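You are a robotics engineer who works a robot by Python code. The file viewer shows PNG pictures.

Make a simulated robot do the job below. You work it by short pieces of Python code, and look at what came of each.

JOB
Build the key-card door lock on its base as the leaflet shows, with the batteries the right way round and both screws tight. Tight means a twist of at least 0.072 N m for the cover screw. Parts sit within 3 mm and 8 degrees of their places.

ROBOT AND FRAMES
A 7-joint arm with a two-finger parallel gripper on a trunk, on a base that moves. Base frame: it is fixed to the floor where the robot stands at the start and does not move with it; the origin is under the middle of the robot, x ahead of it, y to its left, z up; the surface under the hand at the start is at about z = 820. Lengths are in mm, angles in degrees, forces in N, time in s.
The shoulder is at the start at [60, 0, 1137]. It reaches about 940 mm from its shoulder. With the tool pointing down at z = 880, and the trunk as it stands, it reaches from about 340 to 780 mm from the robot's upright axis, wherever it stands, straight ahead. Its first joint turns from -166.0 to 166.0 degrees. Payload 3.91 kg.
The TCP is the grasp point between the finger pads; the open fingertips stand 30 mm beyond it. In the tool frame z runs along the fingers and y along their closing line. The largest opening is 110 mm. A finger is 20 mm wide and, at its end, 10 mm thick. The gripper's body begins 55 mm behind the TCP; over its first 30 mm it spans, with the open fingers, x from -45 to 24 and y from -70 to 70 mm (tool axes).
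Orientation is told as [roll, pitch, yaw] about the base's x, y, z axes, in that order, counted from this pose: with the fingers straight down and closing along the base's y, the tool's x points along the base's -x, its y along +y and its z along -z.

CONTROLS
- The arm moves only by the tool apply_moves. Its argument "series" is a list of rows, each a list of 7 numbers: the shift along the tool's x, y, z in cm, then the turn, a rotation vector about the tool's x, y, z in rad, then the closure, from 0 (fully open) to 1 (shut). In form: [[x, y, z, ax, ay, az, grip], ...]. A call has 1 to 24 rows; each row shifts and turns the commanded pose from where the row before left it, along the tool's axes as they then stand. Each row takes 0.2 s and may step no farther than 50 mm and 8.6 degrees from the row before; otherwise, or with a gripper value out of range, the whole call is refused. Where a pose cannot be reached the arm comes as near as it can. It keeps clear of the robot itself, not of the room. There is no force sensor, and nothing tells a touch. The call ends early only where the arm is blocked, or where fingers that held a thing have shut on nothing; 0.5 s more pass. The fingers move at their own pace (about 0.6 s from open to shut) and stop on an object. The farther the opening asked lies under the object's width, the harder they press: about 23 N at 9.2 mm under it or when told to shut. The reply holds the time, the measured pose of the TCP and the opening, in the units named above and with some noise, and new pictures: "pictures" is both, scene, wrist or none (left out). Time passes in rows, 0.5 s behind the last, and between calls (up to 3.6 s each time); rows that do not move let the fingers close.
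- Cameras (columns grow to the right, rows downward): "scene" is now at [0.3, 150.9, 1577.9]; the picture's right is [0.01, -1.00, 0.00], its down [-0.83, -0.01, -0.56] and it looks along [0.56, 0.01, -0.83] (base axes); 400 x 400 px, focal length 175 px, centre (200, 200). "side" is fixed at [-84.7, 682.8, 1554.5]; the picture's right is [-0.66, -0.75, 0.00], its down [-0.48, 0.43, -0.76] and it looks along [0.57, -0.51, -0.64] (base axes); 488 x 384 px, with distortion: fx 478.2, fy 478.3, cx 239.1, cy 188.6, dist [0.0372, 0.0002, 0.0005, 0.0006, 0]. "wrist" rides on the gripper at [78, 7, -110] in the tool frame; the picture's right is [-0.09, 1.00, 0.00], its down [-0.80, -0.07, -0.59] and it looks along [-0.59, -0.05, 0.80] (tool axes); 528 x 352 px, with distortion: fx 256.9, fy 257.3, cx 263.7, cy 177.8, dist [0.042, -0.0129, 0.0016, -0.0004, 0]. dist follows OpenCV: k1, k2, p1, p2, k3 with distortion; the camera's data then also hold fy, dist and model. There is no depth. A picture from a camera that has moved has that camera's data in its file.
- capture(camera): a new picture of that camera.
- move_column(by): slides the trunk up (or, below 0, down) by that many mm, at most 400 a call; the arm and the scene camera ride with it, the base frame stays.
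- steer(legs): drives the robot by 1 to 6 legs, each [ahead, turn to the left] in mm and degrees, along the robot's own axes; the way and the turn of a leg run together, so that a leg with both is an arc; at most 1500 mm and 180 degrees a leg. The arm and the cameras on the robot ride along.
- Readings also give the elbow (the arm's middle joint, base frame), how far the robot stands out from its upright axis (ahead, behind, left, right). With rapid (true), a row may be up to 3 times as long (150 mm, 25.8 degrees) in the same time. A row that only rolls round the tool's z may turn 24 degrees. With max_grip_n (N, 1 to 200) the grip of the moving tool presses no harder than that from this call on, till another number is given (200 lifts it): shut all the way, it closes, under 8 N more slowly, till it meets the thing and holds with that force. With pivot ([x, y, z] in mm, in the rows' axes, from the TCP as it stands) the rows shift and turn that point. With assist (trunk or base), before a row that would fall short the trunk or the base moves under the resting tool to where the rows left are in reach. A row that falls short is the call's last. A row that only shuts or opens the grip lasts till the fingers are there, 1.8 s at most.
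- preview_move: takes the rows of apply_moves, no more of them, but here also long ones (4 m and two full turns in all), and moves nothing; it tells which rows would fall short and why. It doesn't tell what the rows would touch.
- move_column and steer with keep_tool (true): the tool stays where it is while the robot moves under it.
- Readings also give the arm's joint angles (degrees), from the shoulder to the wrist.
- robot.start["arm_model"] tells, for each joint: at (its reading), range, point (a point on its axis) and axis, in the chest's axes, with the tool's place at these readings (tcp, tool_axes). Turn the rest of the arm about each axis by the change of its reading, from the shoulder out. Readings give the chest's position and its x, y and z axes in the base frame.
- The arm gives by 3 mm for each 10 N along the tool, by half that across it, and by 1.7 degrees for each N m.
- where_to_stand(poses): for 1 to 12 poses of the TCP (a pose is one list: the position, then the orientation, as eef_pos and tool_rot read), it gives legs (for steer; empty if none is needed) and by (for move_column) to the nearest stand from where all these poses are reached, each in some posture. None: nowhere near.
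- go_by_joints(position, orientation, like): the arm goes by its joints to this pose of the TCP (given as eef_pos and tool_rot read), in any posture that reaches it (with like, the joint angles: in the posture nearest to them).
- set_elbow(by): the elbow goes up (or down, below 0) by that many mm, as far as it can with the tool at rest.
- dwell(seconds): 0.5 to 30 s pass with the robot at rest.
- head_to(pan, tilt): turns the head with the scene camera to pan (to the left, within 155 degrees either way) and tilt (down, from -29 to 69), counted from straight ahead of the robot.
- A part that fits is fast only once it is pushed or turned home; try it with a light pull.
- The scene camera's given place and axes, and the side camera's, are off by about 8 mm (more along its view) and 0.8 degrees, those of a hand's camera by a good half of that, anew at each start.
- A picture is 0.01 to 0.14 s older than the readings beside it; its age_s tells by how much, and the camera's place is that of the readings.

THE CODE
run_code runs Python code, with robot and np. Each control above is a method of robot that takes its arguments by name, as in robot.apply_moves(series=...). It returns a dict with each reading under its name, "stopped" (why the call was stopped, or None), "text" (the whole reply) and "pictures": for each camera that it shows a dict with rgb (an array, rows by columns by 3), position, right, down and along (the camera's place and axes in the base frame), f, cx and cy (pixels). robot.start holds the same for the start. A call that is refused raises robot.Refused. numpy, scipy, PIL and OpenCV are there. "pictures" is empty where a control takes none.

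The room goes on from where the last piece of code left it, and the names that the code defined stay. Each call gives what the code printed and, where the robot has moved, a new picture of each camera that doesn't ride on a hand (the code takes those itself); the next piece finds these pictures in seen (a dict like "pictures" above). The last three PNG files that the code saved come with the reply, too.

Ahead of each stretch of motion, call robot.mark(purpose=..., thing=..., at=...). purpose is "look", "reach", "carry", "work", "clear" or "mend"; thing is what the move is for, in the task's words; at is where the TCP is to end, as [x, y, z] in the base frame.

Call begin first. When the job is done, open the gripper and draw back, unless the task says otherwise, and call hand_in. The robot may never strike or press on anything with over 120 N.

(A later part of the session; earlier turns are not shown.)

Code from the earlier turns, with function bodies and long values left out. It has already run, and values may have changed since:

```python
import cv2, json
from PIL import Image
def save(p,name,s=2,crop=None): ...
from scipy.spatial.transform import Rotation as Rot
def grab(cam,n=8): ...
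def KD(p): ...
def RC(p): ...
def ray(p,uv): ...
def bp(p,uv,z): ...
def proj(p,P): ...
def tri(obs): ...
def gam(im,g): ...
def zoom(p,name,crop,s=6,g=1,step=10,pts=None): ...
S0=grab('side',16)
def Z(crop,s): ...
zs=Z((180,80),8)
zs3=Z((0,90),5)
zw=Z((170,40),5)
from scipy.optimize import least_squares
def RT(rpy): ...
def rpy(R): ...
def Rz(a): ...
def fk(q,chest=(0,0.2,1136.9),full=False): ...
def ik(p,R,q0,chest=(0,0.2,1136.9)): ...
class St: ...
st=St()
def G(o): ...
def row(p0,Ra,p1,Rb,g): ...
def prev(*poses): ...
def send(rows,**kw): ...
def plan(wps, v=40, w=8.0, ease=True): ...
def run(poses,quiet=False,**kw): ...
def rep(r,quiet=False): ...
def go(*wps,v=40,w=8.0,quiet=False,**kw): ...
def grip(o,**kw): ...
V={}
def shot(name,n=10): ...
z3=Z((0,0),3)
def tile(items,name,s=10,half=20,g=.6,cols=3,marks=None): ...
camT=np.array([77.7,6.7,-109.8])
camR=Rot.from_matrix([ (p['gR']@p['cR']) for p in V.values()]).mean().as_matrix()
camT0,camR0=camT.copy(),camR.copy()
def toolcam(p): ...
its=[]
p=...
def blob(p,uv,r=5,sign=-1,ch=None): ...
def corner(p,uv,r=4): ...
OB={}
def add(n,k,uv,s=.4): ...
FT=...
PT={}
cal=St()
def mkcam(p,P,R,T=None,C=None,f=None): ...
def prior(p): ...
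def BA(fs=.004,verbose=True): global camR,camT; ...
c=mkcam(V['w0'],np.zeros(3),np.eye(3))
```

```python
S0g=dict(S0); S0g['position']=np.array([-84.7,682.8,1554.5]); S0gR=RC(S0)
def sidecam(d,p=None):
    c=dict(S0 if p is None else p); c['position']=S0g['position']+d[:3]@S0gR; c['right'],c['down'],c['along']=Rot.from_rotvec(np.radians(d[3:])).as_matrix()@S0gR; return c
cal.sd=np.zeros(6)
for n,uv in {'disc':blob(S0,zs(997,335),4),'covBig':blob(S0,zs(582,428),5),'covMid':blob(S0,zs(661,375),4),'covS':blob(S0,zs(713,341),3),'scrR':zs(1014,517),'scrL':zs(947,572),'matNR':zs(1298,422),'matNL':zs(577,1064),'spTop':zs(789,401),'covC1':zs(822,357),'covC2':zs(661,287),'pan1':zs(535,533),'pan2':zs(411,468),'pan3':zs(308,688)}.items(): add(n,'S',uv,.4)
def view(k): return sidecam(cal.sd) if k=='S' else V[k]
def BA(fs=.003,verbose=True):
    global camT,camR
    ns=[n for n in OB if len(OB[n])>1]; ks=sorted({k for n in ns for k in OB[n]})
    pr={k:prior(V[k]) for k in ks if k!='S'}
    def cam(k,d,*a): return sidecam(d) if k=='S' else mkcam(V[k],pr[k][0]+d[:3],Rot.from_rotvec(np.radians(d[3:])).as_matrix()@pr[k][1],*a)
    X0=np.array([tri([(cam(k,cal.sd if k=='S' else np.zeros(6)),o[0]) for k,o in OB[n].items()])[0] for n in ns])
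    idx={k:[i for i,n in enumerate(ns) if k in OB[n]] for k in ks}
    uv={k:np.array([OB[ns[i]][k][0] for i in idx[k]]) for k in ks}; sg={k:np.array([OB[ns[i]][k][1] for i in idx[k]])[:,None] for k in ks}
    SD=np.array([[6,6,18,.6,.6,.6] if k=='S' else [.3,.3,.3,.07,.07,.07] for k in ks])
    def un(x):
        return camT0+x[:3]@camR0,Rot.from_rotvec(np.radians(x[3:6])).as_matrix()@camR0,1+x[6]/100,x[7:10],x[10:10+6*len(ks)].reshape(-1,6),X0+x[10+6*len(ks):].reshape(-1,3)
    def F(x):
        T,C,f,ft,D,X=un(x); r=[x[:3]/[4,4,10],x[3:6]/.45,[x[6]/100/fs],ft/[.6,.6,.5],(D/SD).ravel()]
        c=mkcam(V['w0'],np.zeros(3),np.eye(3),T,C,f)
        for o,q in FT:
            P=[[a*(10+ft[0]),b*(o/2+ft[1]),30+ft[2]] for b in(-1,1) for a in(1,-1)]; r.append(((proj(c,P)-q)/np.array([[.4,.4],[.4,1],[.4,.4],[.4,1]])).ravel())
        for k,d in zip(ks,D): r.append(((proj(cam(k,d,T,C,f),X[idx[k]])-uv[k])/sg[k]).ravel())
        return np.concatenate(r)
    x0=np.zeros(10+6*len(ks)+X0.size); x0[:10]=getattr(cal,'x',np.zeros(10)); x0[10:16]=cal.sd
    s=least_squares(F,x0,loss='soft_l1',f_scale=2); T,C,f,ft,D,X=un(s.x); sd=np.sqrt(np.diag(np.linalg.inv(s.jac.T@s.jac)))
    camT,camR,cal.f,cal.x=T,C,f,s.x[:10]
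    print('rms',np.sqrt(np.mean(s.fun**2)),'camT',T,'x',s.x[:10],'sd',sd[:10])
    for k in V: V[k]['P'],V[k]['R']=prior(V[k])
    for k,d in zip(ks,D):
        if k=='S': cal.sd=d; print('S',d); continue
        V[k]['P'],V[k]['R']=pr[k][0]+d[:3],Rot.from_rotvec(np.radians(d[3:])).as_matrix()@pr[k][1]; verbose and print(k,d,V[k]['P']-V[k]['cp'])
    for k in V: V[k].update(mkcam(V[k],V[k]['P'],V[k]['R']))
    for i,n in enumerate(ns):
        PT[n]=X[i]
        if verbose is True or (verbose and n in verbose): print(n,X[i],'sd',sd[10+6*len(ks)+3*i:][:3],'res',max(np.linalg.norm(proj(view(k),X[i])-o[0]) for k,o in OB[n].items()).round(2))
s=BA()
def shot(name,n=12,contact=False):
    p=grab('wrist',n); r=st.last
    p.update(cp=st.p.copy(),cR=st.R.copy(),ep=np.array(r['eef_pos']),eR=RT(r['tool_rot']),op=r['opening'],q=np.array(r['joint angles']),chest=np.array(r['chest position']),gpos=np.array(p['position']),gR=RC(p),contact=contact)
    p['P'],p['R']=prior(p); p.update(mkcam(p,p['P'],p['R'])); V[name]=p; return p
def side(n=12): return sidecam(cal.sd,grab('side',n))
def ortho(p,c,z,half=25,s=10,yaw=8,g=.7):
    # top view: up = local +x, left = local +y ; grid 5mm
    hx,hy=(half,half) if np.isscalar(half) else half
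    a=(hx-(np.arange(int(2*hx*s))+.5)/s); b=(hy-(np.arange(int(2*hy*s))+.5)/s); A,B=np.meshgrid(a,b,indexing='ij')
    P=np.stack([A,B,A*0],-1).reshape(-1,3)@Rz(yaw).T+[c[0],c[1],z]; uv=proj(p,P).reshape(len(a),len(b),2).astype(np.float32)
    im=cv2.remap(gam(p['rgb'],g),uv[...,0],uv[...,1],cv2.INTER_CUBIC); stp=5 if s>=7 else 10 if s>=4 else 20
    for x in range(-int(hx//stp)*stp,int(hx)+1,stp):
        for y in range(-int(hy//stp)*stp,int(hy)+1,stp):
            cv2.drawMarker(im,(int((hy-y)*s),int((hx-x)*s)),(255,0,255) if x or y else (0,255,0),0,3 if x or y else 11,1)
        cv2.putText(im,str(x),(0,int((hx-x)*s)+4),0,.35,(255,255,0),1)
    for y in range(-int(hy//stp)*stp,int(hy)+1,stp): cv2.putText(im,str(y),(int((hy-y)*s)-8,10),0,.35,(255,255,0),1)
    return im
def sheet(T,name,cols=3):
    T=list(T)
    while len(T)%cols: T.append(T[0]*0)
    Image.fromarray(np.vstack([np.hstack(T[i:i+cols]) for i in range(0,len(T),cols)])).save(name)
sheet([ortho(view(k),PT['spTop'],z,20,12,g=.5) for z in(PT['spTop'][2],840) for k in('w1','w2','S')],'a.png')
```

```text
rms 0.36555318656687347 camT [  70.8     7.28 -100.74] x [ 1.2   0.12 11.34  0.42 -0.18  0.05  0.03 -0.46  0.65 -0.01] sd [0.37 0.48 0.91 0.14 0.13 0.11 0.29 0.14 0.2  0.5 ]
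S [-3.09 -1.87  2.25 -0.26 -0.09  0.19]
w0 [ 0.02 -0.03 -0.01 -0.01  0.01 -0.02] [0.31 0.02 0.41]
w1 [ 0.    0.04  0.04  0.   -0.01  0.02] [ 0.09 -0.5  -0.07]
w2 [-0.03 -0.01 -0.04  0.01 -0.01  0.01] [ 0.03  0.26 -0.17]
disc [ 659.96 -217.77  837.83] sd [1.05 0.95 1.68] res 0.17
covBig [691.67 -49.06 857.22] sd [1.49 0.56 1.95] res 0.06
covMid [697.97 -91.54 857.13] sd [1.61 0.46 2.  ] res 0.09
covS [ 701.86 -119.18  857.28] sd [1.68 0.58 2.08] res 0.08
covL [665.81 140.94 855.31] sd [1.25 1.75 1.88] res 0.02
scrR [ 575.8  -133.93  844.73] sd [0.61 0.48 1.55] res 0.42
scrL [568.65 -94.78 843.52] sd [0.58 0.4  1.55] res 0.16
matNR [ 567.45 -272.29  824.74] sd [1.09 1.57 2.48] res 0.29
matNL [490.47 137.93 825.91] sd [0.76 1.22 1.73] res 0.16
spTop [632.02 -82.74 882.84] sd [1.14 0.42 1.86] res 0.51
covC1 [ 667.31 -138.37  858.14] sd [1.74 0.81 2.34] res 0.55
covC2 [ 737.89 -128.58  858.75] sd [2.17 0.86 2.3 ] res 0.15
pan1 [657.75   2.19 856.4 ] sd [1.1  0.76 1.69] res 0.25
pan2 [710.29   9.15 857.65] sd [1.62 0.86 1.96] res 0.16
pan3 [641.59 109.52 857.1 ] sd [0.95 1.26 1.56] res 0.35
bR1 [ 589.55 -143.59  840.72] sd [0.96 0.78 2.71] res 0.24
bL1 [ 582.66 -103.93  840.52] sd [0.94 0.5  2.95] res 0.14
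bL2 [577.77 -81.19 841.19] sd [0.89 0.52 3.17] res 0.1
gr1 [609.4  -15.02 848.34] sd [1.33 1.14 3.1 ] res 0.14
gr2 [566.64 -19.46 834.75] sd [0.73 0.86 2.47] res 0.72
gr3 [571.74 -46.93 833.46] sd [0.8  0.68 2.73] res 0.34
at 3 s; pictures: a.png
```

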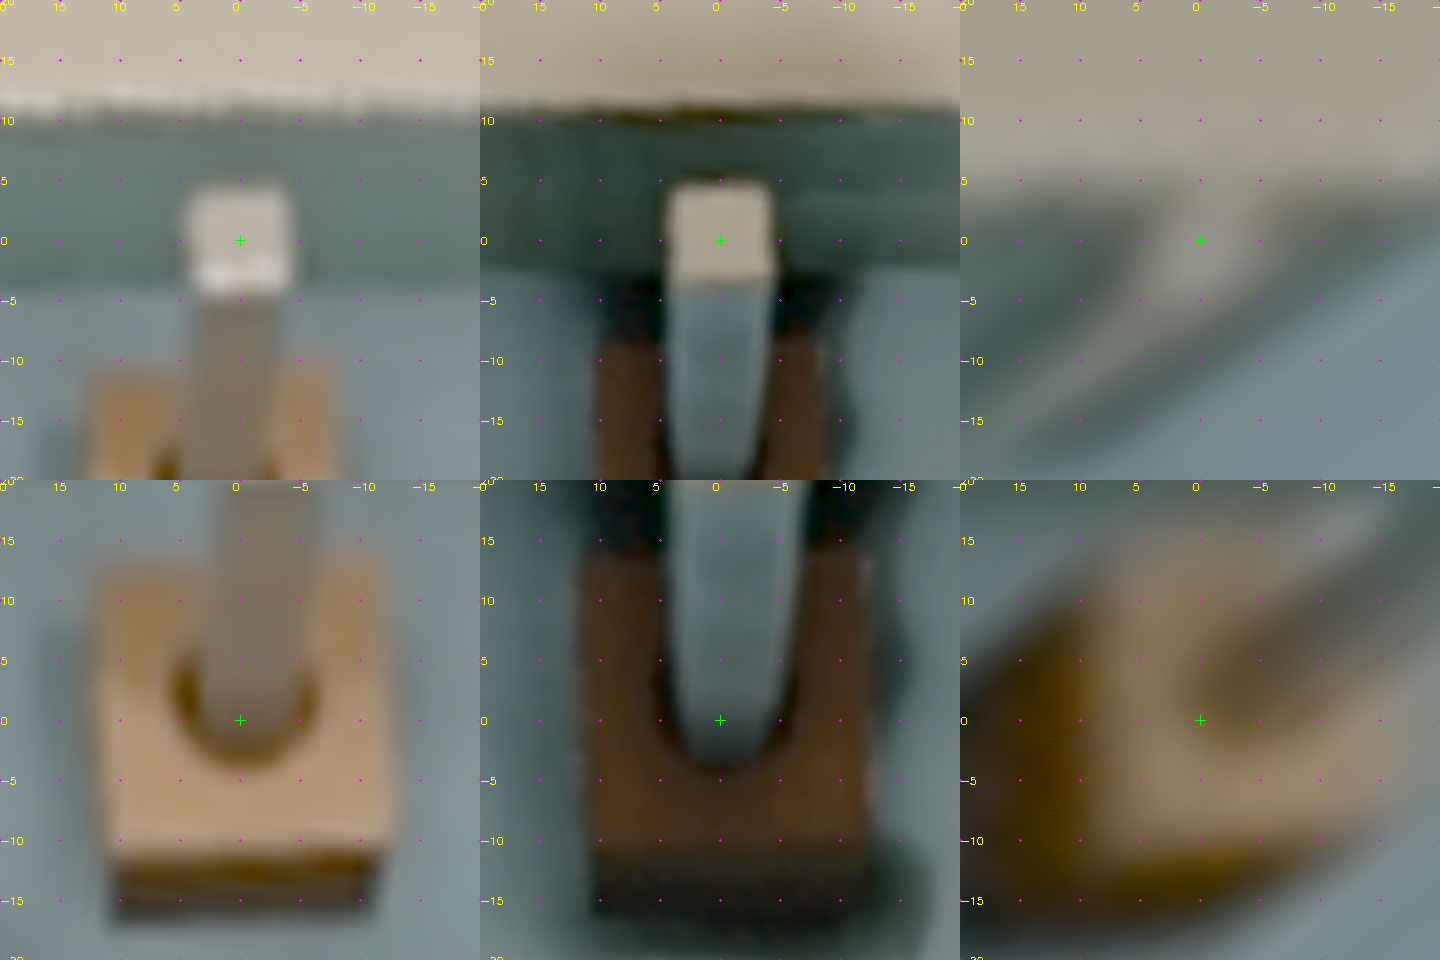

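```python
go(([631,-83,918],None,26),([632.4,-82.8,892],None,26),v=25)
p=shot('w3'); save(gam(p['rgb'],.7),'a.png',3)
def box(c,hx,hy,z0,z1,yaw):
    cs=np.array([[hx,hy],[hx,-hy],[-hx,-hy],[-hx,hy],[hx,hy]]); L=[]
    for z in(z0,z1): L.append(np.c_[cs,np.zeros(5)]@Rz(yaw).T+[c[0],c[1],z])
    for i in range(4): L.append(np.array([L[0][i],L[1][i]]))
    return L
tile([(p,proj(p,[632.4,-82.8,865]),None,[proj(p,l) for l in box([632.4,-82.8],4,4,842,882,8)])],'b.png',8,60,.5,1)
```

```text
t 4.2 cmd [632.4 -82.8 892. ] [0. 0. 8.] err [0.  1.2 1. ] [-0.03  0.2  -0.2 ] fkerr [-0.07  0.94  0.03] open 25.7 q [8.2, 52.3, 0.1, 87.4, -0.2, 40.5, -15.8] chest [0.0, 0.2, 1136.9]
at 4 s; pictures: scene, side, a.png, b.png
```

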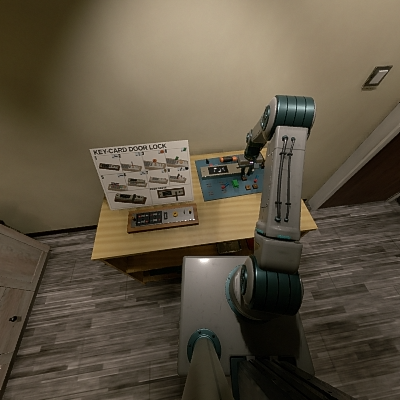

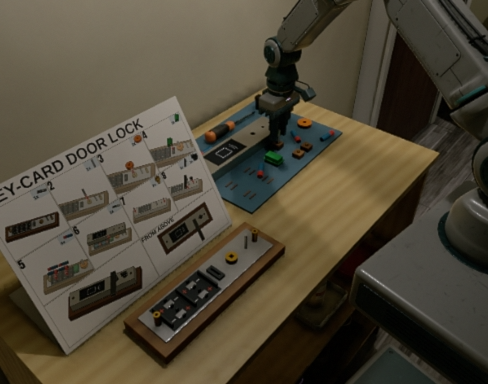

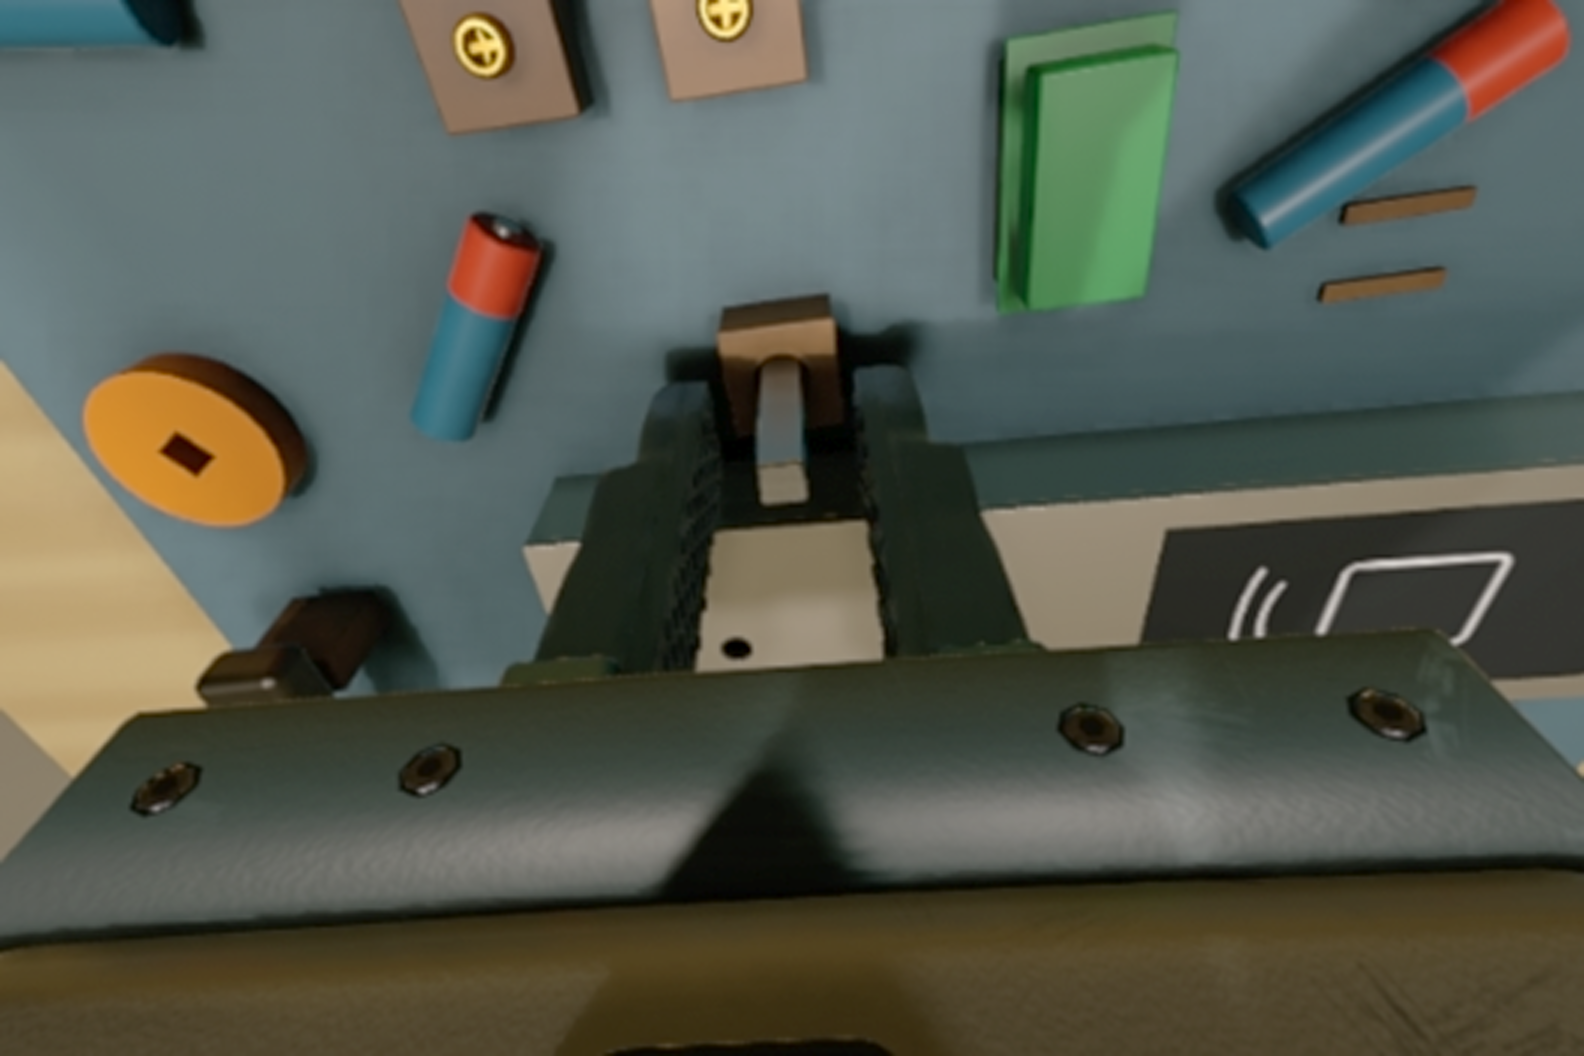

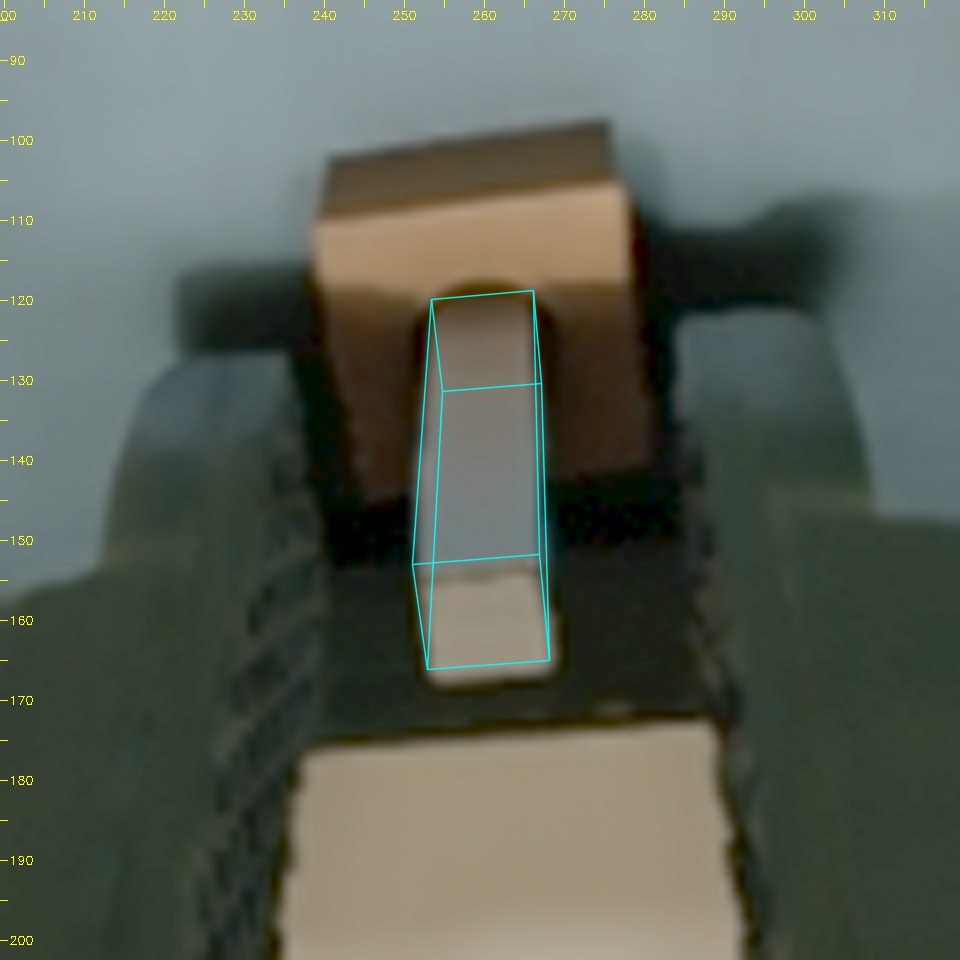

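```python
grip(0)
p=shot('w4',contact=True)
robot.mark(purpose='carry',thing='spindle',at=[406,274,905])
go(([632.4,-82.8,940],),([420,290,1050],[0,-33,14]))
p=shot('leaf',24); save(gam(p['rgb'],.8),'a.png',3)
tile([(V['w4'],(260,140)),(V['leaf'],(260,140))],'b.png',6,60,.5,2)
```

```text
t 4.7 cmd [632.4 -82.8 892. ] [0. 0. 8.] err [0.1 0.8 1. ] [-0.03  0.2  -0.2 ] fkerr [0.03 0.94 0.03] open 7.1 q [8.2, 52.3, 0.1, 87.4, -0.2, 40.5, -15.8] chest [0.1, 0.2, 1136.9]
STOPPED stopped in row 10: the held thing left the tool; the commanded pose is now the measured one
t 6.9 cmd [ 420.  290. 1050.] [  0. -33.  14.] err [  80.7 -145.4  -42. ] [-2.44 12.78 -2.17] fkerr [  79.39 -146.36  -42.51] open 0.2 q [-22.9, 21.9, -4.6, 126.0, -1.3, 12.3, 8.5] chest [-2.2, -0.0, 1137.6]
at 7 s; pictures: scene, side, a.png, b.png
```

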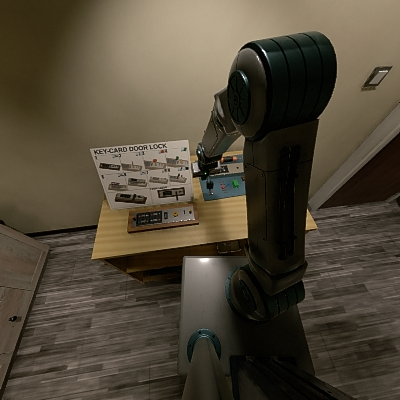

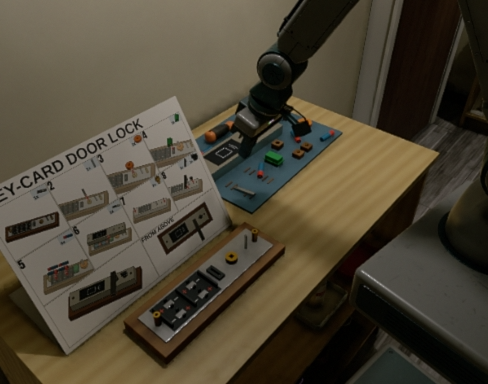

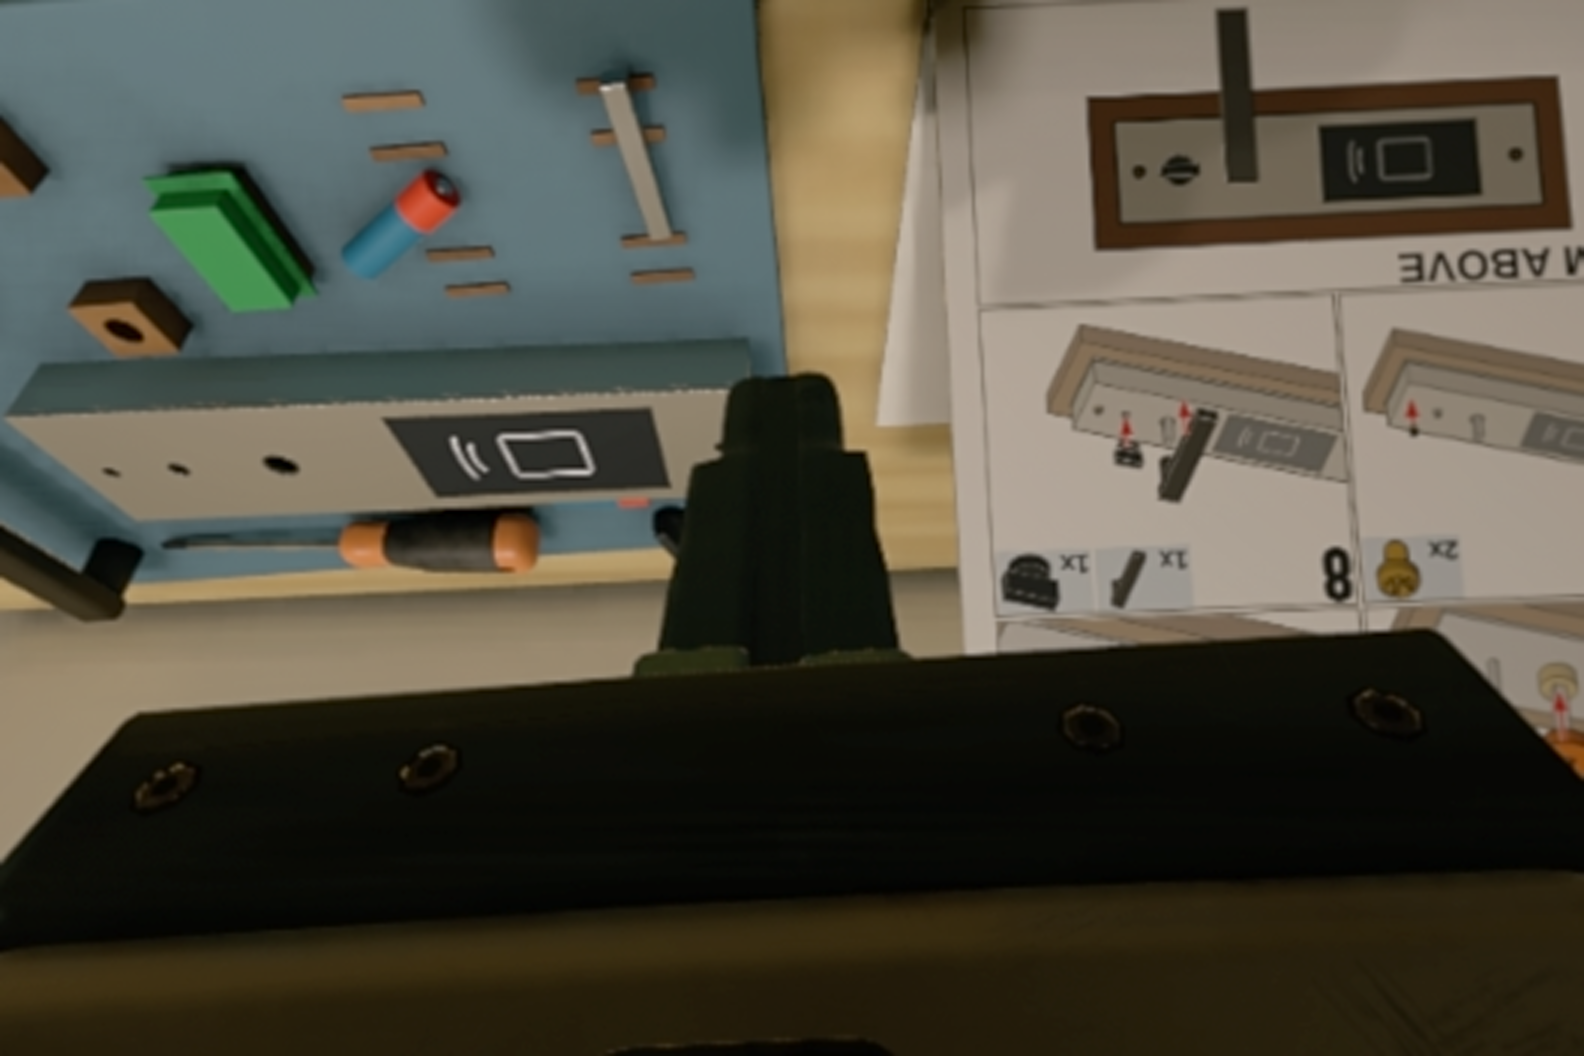

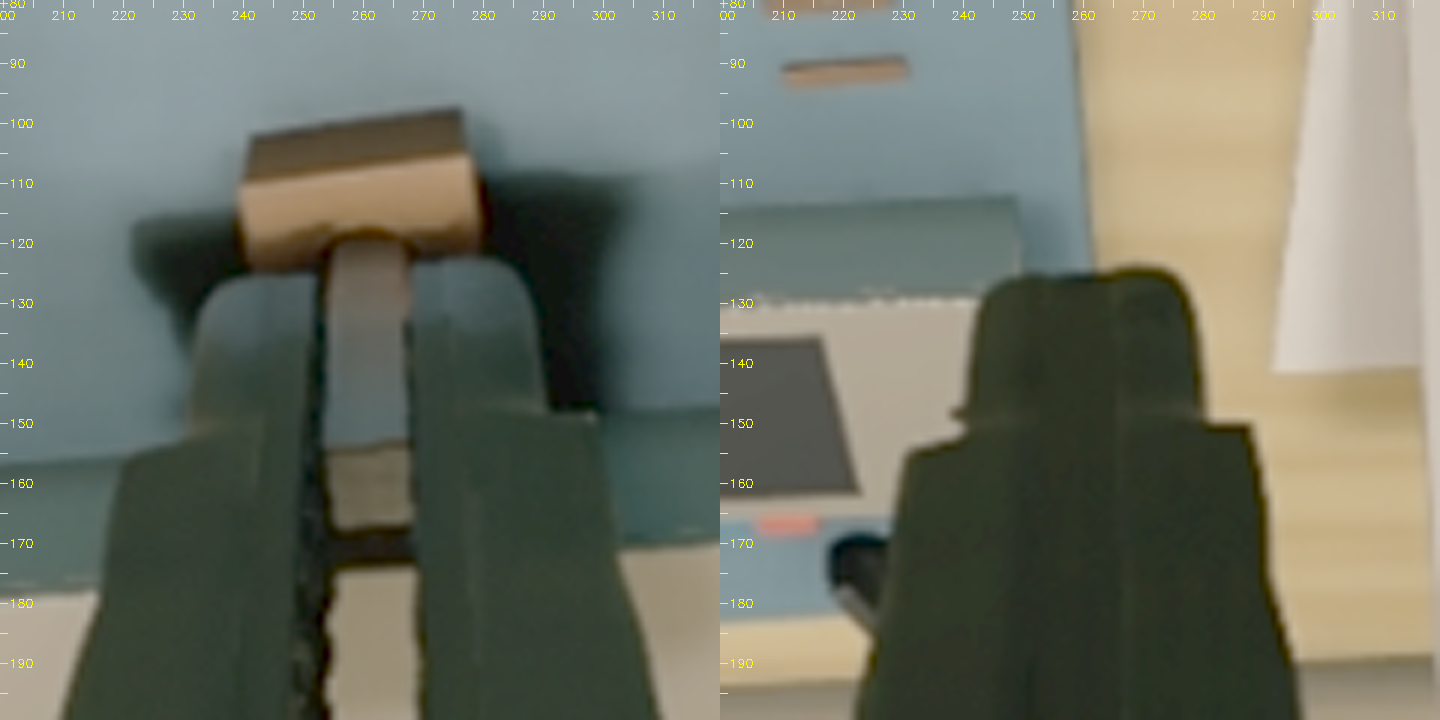

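```python
print(st.last['text'])
def sync():
    r=robot.dwell(seconds=0.5); st.last=r; f=fk(r['joint angles'],r['chest position'])
    st.p=.65*f[0]+.35*np.array(r['eef_pos']); st.R=Rot.from_matrix([f[1],RT(r['tool_rot'])]).mean().as_matrix(); rep(r); return r
r=sync(); print(r['text'])
del V['leaf']
p=shot('w5',24); save(gam(p['rgb'],.8),'a.png',3)
S1=side(); 
sheet([ortho(c,[545,100],835,50,6) for c in(p,S1)],'b.png',2)
save(gam(p['rgb'][::-1,::-1],.8),'c.png',7,(0,95,215,352))
for n in('covBig','covMid','covS'): uv=proj(p,PT[n]); print(n,uv,np.array(blob(p,uv,8))-uv)
```

```text
time_s: 6.9
eef_pos: [500.7, 144.6, 1008.0]
tool_rot: [0.5, -20.0, 11.6]
opening: 0.2
joint angles: [-22.9, 21.9, -4.6, 126.0, -1.3, 12.3, 8.5]
elbow: [223.5, 63.8, 1474.6]
joints allow a turn about the tool's z of: [230.0, -240.0]
trunk travel left (down, up): [-582.0, 28.0]
robot x, y, heading: [-3.5, -3.2, 0.1]
stands out: [526.0, 250.0, 258.0, 258.0]
chest position: [-2.2, -0.0, 1137.6]
chest axes: [[1.0, 0.0002, 0.0007], [-0.0002, 1.0, -0.001], [-0.0007, 0.001, 1.0]]
head pan, tilt: [0.6, 56.1]
stopped in row 10: the held thing left the tool; the commanded pose is now the measured one
t 7.4 cmd [ 501.24  144.13 1006.84] [  0.63 -19.87  11.5 ] err [0.96 0.67 0.46] [-0.03 -0.04  0.08] fkerr [-0.51 -0.36 -0.25] open 0.2 q [-22.5, 21.9, -4.3, 126.0, -1.1, 12.4, 8.3] chest [-0.7, 0.8, 1136.9]
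time_s: 7.4
eef_pos: [502.2, 144.8, 1007.3]
tool_rot: [0.6, -19.9, 11.6]
opening: 0.2
joint angles: [-22.5, 21.9, -4.3, 126.0, -1.1, 12.4, 8.3]
elbow: [221.3, 63.2, 1473.4]
trunk travel left (down, up): [-582.0, 28.0]
robot x, y, heading: [-3.5, -3.2, 0.1]
stands out: [527.0, 250.0, 258.0, 258.0]
chest position: [-0.7, 0.8, 1136.9]
chest axes: [[1.0, -0.0001, -0.0002], [0.0001, 1.0, 0.0001], [0.0002, -0.0001, 1.0]]
head pan, tilt: [0.6, 56.1]
covBig [ 92.2  155.43] [1.32 0.11]
covMid [ 58.01 156.98] [1.21 0.08]
covS [ 35.42 158.04] [ 1.26 -0.06]
at 7 s; pictures: scene, side, a.png, b.png, c.png
```

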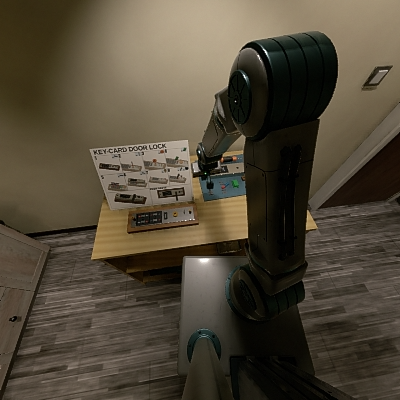

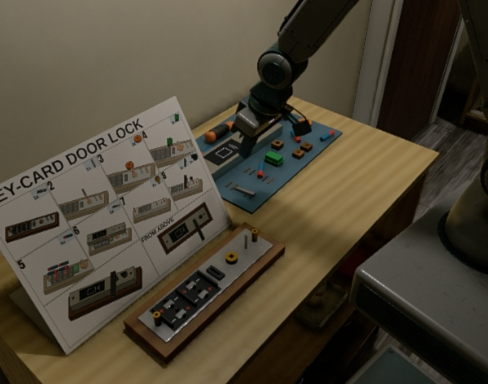

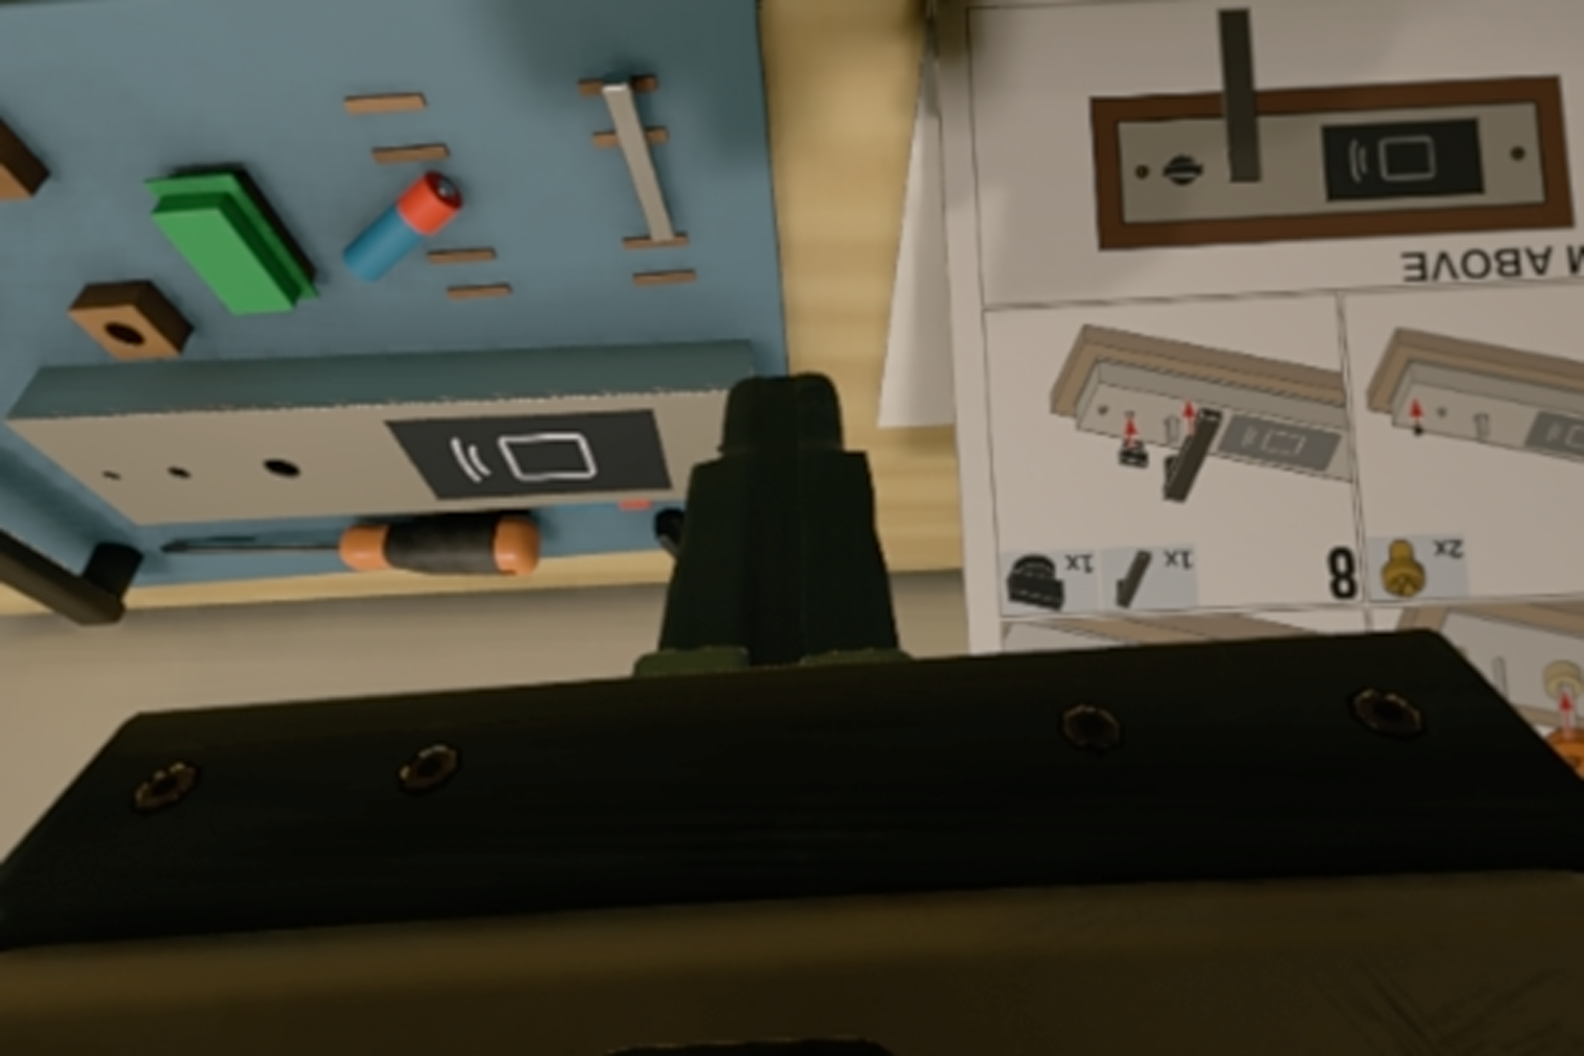

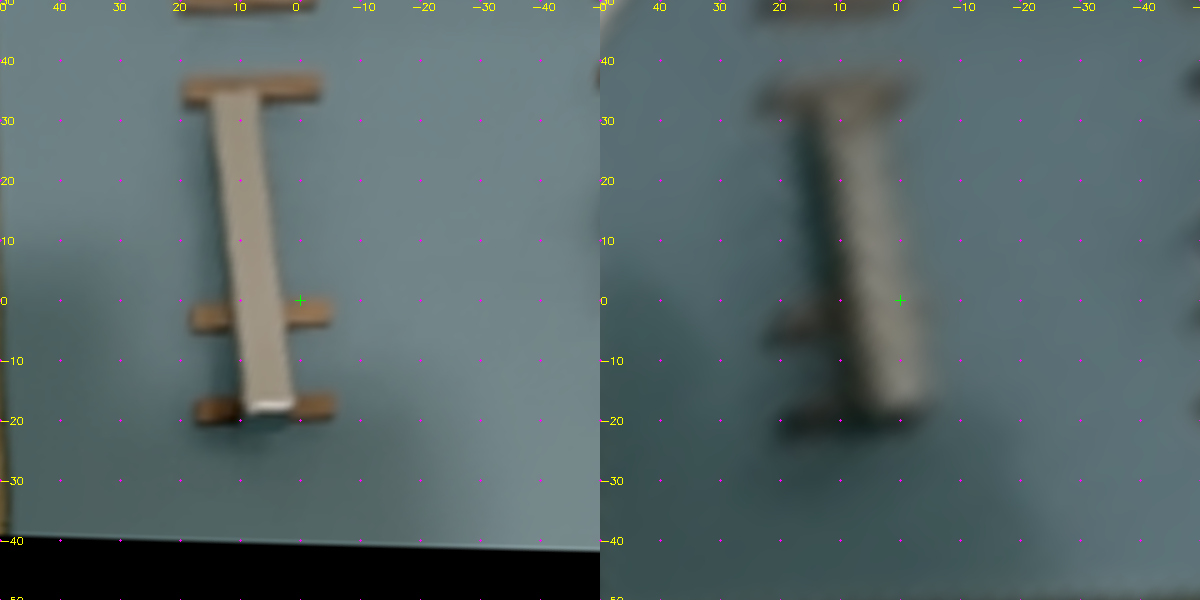

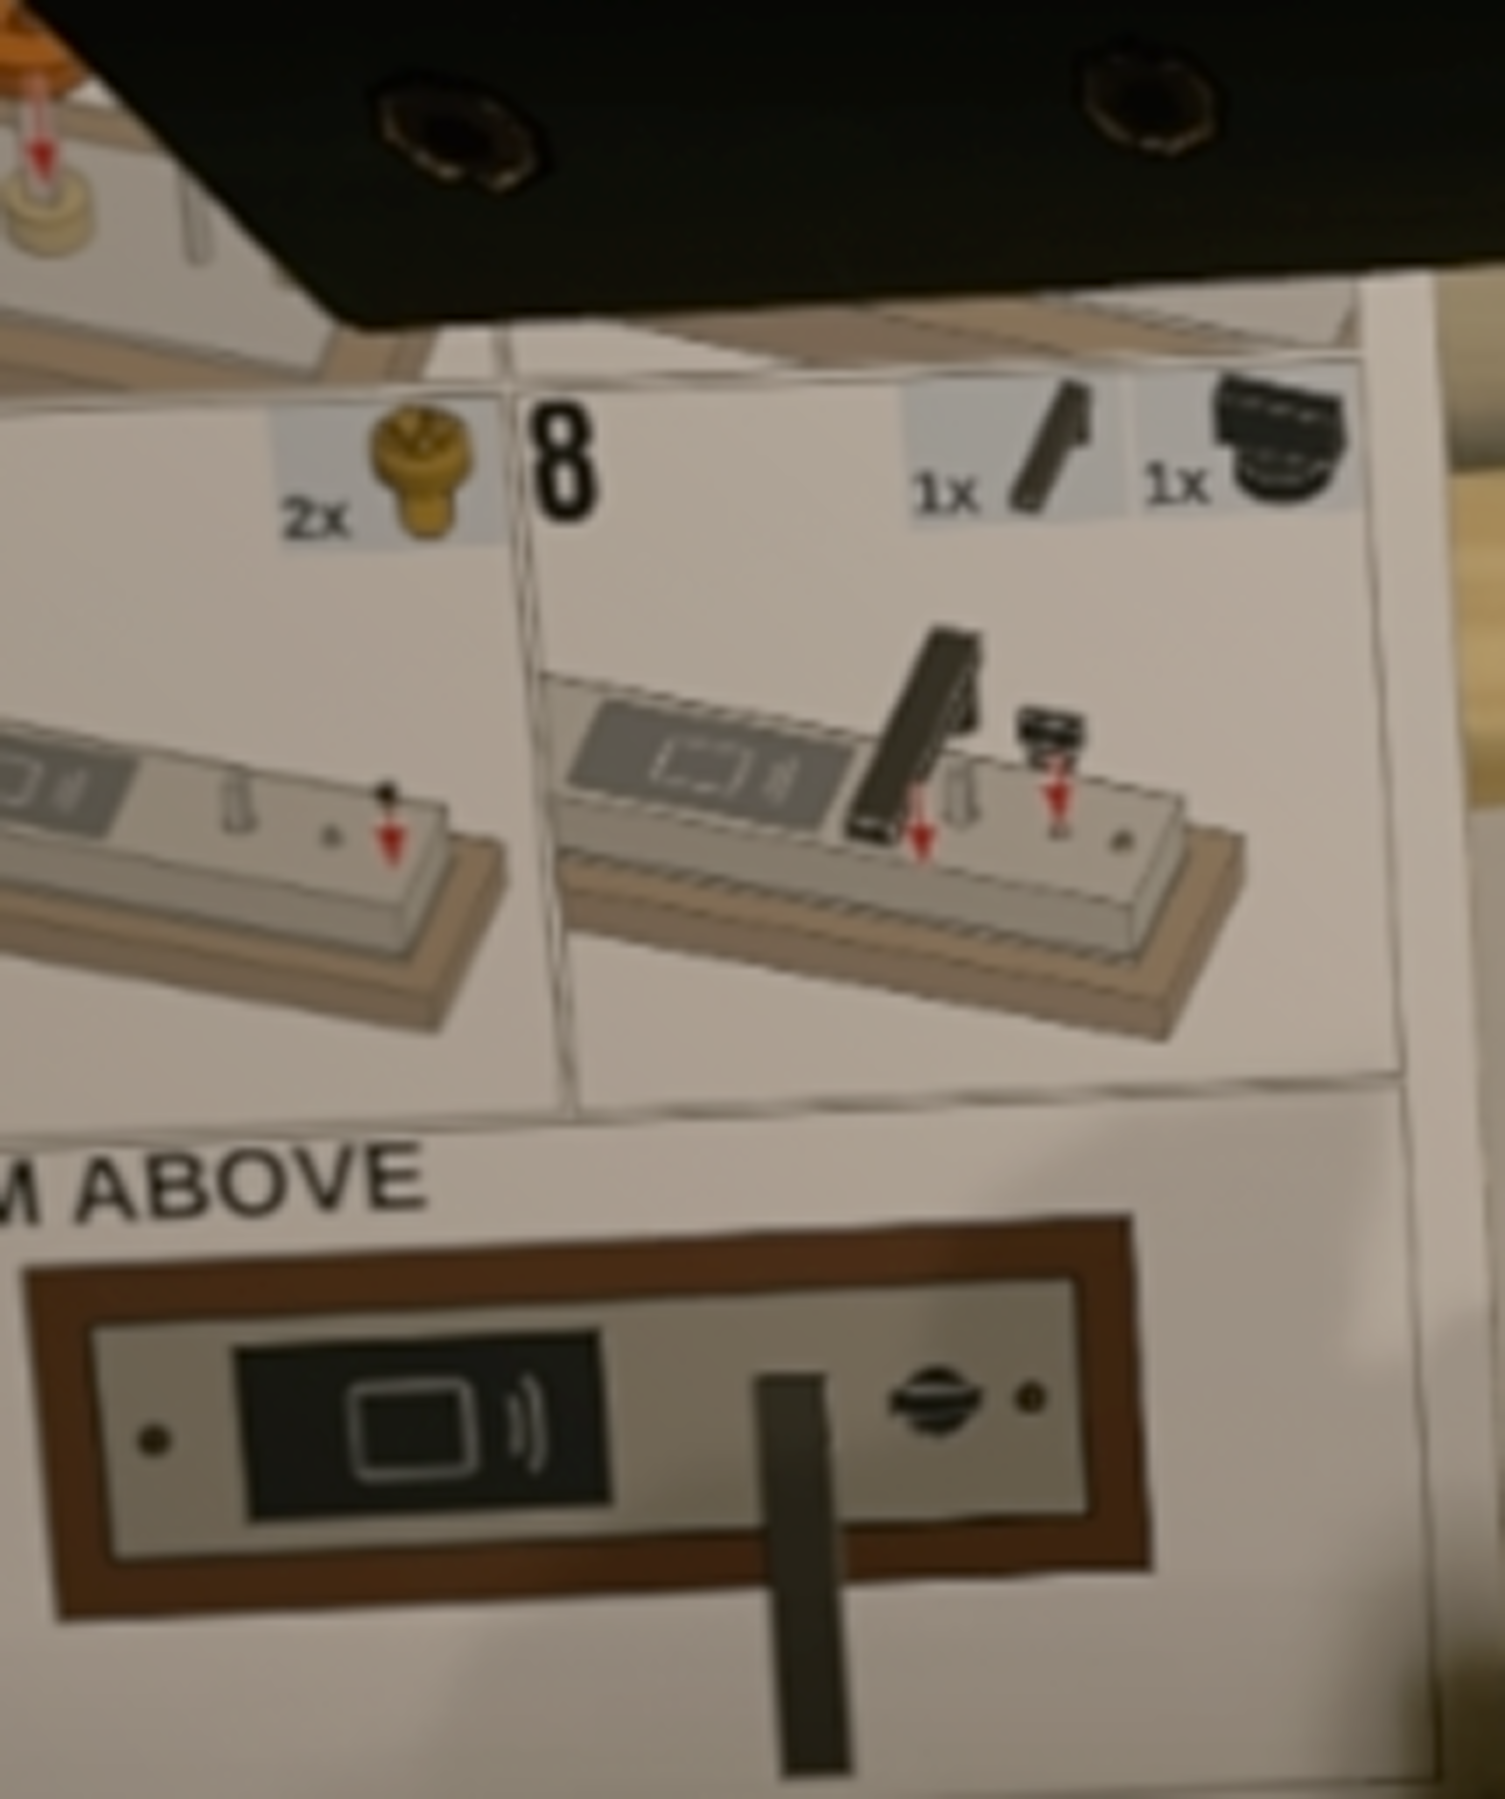

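```python
def fkr(r):
    A=np.array(r['chest axes']).T; U,_,Vt=np.linalg.svd(A); A=U@Vt; p,R=fk(r['joint angles'],np.zeros(3)); return A@p+r['chest position'],A@R
def prior(p):
    f=p['fk'] if 'fk' in p else fk(p['q'],p['chest'])
    return .7*f[0]+.3*p['ep'],Rot.from_matrix([f[1],p['eR']]).mean().as_matrix()
def shot(name,n=12):
    p=grab('wrist',n); r=st.last
    p.update(cp=st.p.copy(),cR=st.R.copy(),ep=np.array(r['eef_pos']),eR=RT(r['tool_rot']),op=r['opening'],fk=fkr(r),gpos=np.array(p['position']),gR=RC(p))
    p['P'],p['R']=prior(p); p.update(mkcam(p,p['P'],p['R'])); V[name]=p; return p
def meas(r=None):
    r=r or st.last; f=fkr(r); return .7*f[0]+.3*np.array(r['eef_pos']),Rot.from_matrix([f[1],RT(r['tool_rot'])]).mean().as_matrix()
def rep(r,quiet=False):
    P,R=meas(r); er=np.degrees(Rot.from_matrix(R@st.R.T).as_rotvec())
    st.log.append(dict(p=st.p.copy(),R=st.R.copy(),r={k:v for k,v in r.items() if k!='pictures'}))
    if not quiet: print('t',r['time_s'],'cmd',st.p,rpy(st.R),'| eef err',np.array(r['eef_pos'])-st.p,'fk err',fkr(r)[0]-st.p,'rot err',er,'| open',r['opening'],'q',r['joint angles'],'chest',r['chest position'])
def run(poses,quiet=False,**kw):
    rows=[];p,R=st.p,st.R
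    for q,Q,g in poses: rows.append(row(p,R,q,Q,g));p,R=q,Q
    r=send(rows,**kw); st.p,st.R,st.g=poses[-1][0].copy(),poses[-1][1].copy(),poses[-1][2]
    rep(r,quiet)
    if r['stopped']:
        st.p,st.R=meas(r); raise RuntimeError('stopped: '+r['stopped'])
    return r
for n,uv,r in [('covBig',z3(281,467),10),('covMid',z3(179,472),7),('covS',z3(111,475),5)]: add(n,'w5',blob(V['w5'],uv,r),.25)
for n,uv in {'pan1':z3(385,421),'pan2':z3(438,500),'pan3':z3(655,409),'covC1':z3(8,419),'covC2':z3(139,525),'gr1':z3(294,311),'gr2':z3(232,170),'gr3':z3(146,179)}.items(): add(n,'w5',uv,.5)
add('pan4','w5',z3(672,488),.5);add('pan4','w2',z3(1431,606),.5)
add('disc','w3',blob(V['w3'],z3(187,454),13),.25);add('covMid','w3',blob(V['w3'],z3(737,648),7),.3);add('scrR','w3',blob(V['w3'],z3(481,46),14,1,(0,1,-1)),.4)
for n,uv in {'pan1':z3(1166,531),'bR1':z3(447,134),'bL1':z3(670,101),'bL2':z3(807,79),'gr1':z3(1144,296),'gr2':z3(1177,13),'gr3':z3(1004,39),'spTop':z3(782,483)}.items(): add(n,'w3',uv,.5)
# rails
def cblob(p,uv,r,ch,thr=.5):
    g=p['rgb'].astype(float); g=(g@np.array(ch,float))/(g.sum(2)+30); s=6; u0,v0=int(uv[0])-r,int(uv[1])-r
    w=cv2.resize(cv2.copyMakeBorder(g,60,60,60,60,cv2.BORDER_REPLICATE)[v0+60:v0+60+2*r+1,u0+60:u0+60+2*r+1],None,fx=s,fy=s,interpolation=cv2.INTER_CUBIC)
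    c=(int((uv[1]-v0+.5)*s),int((uv[0]-u0+.5)*s)); bg=np.median(np.r_[w[0],w[-1],w[:,0],w[:,-1]]); m=(w>bg+thr*(w[c]-bg)).astype(np.uint8)
    _,L=cv2.connectedComponents(m); yy,xx=np.nonzero(L==L[c]); return ((xx.mean()+.5)/s-.5+u0,(yy.mean()+.5)/s-.5+v0)
for n,d in {'r1':{'w0':zw(976,326),'w1':z3(1116,177),'w5':z3(385,104)},'r2':{'w1':z3(1111,224),'w2':z3(1315,71),'w5':z3(411,154)},'r3':{'w1':z3(1099,325),'w2':z3(1274,241),'w3':z3(1409,206),'w5':z3(462,257)},
 'r4':{'w1':z3(1095,363),'w2':z3(1260,300),'w3':z3(1383,285),'w5':z3(479,293)},'r5':{'w0':zw(1214,264),'w1':z3(1333,143)},'r6':{'w0':zw(1210,313),'w1':z3(1319,193)},'r7':{'w0':zw(1202,421),'w1':z3(1291,299)},'r8':{'w0':zw(1199,463),'w1':z3(1281,339),'w5':z3(665,278)}}.items():
    for k,uv in d.items(): add(n,k,uv,.45)
BA()
```

```text
rms 0.4351002592772193 camT [  70.77    7.19 -100.76] x [ 1.11  0.16 11.35  0.43 -0.21  0.02 -0.16 -0.45  0.7  -0.1 ] sd [0.26 0.4  0.84 0.11 0.09 0.08 0.23 0.14 0.19 0.49]
S [-4.17 -3.09 -5.16 -0.14 -0.08  0.24]
w0 [-0.07 -0.09  0.01 -0.    0.04 -0.04] [0.33 0.04 0.57]
w1 [ 0.11  0.29  0.08  0.04 -0.04  0.04] [ 0.23 -0.46 -0.1 ]
w2 [ 0.18  0.1   0.02  0.01 -0.02  0.02] [ 0.24  0.44 -0.21]
w3 [-0.15 -0.16 -0.07 -0.    0.   -0.01] [-0.2   0.85  0.26]
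w5 [-0.08 -0.12 -0.05 -0.03  0.01 -0.03] [-0.15 -0.17 -0.08]
disc [ 660.28 -217.99  837.39] sd [0.72 0.69 1.24] res 0.19
covBig [692.71 -48.69 856.4 ] sd [0.76 0.38 1.07] res 0.12
covMid [698.81 -91.38 856.48] sd [0.77 0.32 1.08] res 0.22
covS [ 702.77 -119.21  856.44] sd [0.82 0.44 1.16] res 0.19
covL [666.41 141.85 855.22] sd [1.09 1.51 1.58] res 0.02
scrR [ 576.   -133.83  844.15] sd [0.46 0.35 1.21] res 0.46
scrL [568.81 -94.53 843.04] sd [0.48 0.3  1.36] res 0.17
matNR [ 567.58 -272.62  824.03] sd [0.99 1.45 2.39] res 0.27
matNL [490.65 139.34 825.04] sd [0.67 0.93 1.34] res 0.24
spTop [632.82 -82.49 882.2 ] sd [1.01 0.29 1.64] res 0.51
covC1 [ 670.35 -138.8   854.43] sd [1.   0.69 1.37] res 0.87
covC2 [ 740.81 -128.72  856.38] sd [1.32 0.75 1.46] res 0.37
pan1 [658.49   2.85 855.93] sd [0.67 0.43 1.  ] res 0.3
pan2 [711.94  10.05 856.54] sd [1.12 0.54 1.28] res 0.26
pan3 [642.66 111.33 856.03] sd [0.72 0.63 0.99] res 0.29
bR1 [ 589.73 -143.52  840.43] sd [0.58 0.59 1.77] res 0.24
bL1 [ 582.31 -103.79  842.07] sd [0.58 0.36 2.08] res 0.33
bL2 [578.09 -80.74 840.38] sd [0.57 0.33 2.43] res 0.26
gr1 [609.78 -14.76 848.21] sd [0.55 0.39 1.02] res 0.36
gr2 [566.53 -19.28 835.46] sd [0.48 0.39 1.06] res 1.41
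gr3 [571.49 -46.95 834.84] sd [0.48 0.34 1.03] res 0.54
pan4 [696.39 118.28 856.67] sd [0.98 0.78 1.13] res 0.3
r1 [542.63  31.21 828.05] sd [0.6  0.44 1.09] res 0.14
r2 [558.42  34.31 827.85] sd [0.54 0.44 0.96] res 0.1
r3 [596.62  41.25 827.99] sd [0.55 0.47 0.96] res 0.3
r4 [612.27  43.98 828.33] sd [0.58 0.49 0.98] res 0.38
r5 [528.83 100.9  829.84] sd [0.9  1.88 3.08] res 0.1
r6 [544.75 103.75 829.65] sd [1.07 2.06 3.33] res 0.04
r7 [582.52 110.58 829.91] sd [1.66 2.57 4.03] res 0.06
r8 [599.47 115.14 827.69] sd [0.83 0.6  1.22] res 0.29
at 7 s; pictures: none, as the robot has not moved
```

```python
Sx=view('S'); L=lambda P:np.array(P)@Rz(8)
a,r=tri([(Sx,zs3(1162,668)),(V['w0'],(481.3,62))]); print(a,r,L(a))
for k,uv in [('w5',z3(880,427)),('w1',z3(1415,513)),('w0',(454,166))]: print(k,bp(V[k],uv,823),L(bp(V[k],uv,823)))
# edge line: intersect planes
n1=np.cross(*ray(V['w5'],[z3(932,120),z3(972,652)])); 
for uv in [zs3(877,29),zs3(1020,348),zs3(1162,668)]:
    d=ray(Sx,uv)[0]; t=((V['w5']['position']-Sx['position'])@n1)/(d@n1); X=Sx['position']+t*d; print(X,L(X))
tc=lambda p=None: mkcam(V['w0'] if p is None else p,np.zeros(3),np.eye(3))
for uv in [z3(135,716),z3(1435,630)]:
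    d=ray(tc(),uv)[0]; print(camT+d*(24-camT[0])/d[0])
print(prev(([600,60,950],[0,20,14.3]),([590,119,856],[0,38,14.3])))
print(prev(([389,272,910],[0,-52,8])))
print(ik(np.array([389,272,905]),RT([0,-52,8]),np.array(st.last['joint angles'])))
print(ik(np.array([408,256,905]),RT([0,-52,98]),np.array(st.last['joint angles'])))
print(ik(np.array([590,119,856]),RT([0,38,14.3]),np.array(st.last['joint angles'])))
print(ik(np.array([515,100,850]),RT([0,55,194.3]),np.array([-11,30,0,130,0,-20,170.])))
zoom(S1,'a.png',(200,20,340,210),6,.5)
```

```text
[495.82 193.19 822.  ] [array([-0., -0.]), array([-0., -0.])] [517.89 122.3  822.  ]
w5 [683.39 219.5  823.  ] [707.28 122.26 823.  ]
w1 [683.5  217.44 823.  ] [707.11 120.2  823.  ]
w0 [683.07 218.36 823.  ] [706.81 121.17 823.  ]
[ 642.23  215.86 1085.69] [ 666.03  124.38 1085.69]
[573.47 204.21 959.69] [596.31 122.42 959.69]
[497.74 191.53 819.52] [519.55 120.39 819.52]
[ 24.   -52.26 -56.58]
[ 24.    53.33 -56.36]
every row is in reach
every row is in reach
(array([-62.17,  44.44,  -6.55, 140.46,  44.15, -51.88,   8.34]), np.float64(0.0007911894056702223))
(array([-12.17,  46.12,   2.63, 126.49, -90.07, -49.72,   9.42]), np.float64(0.0010187575242013888))
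(array([-13.63,  73.28,  -1.46,  56.08,   0.43,  88.64,  -1.74]), np.float64(0.0018368375035295458))
(array([ -3.73,  56.52,   7.35, 136.31,  -1.92, -67.14, 172.  ]), np.float64(0.0005470001963139166))
at 7 s; pictures: scene, side, a.png
```

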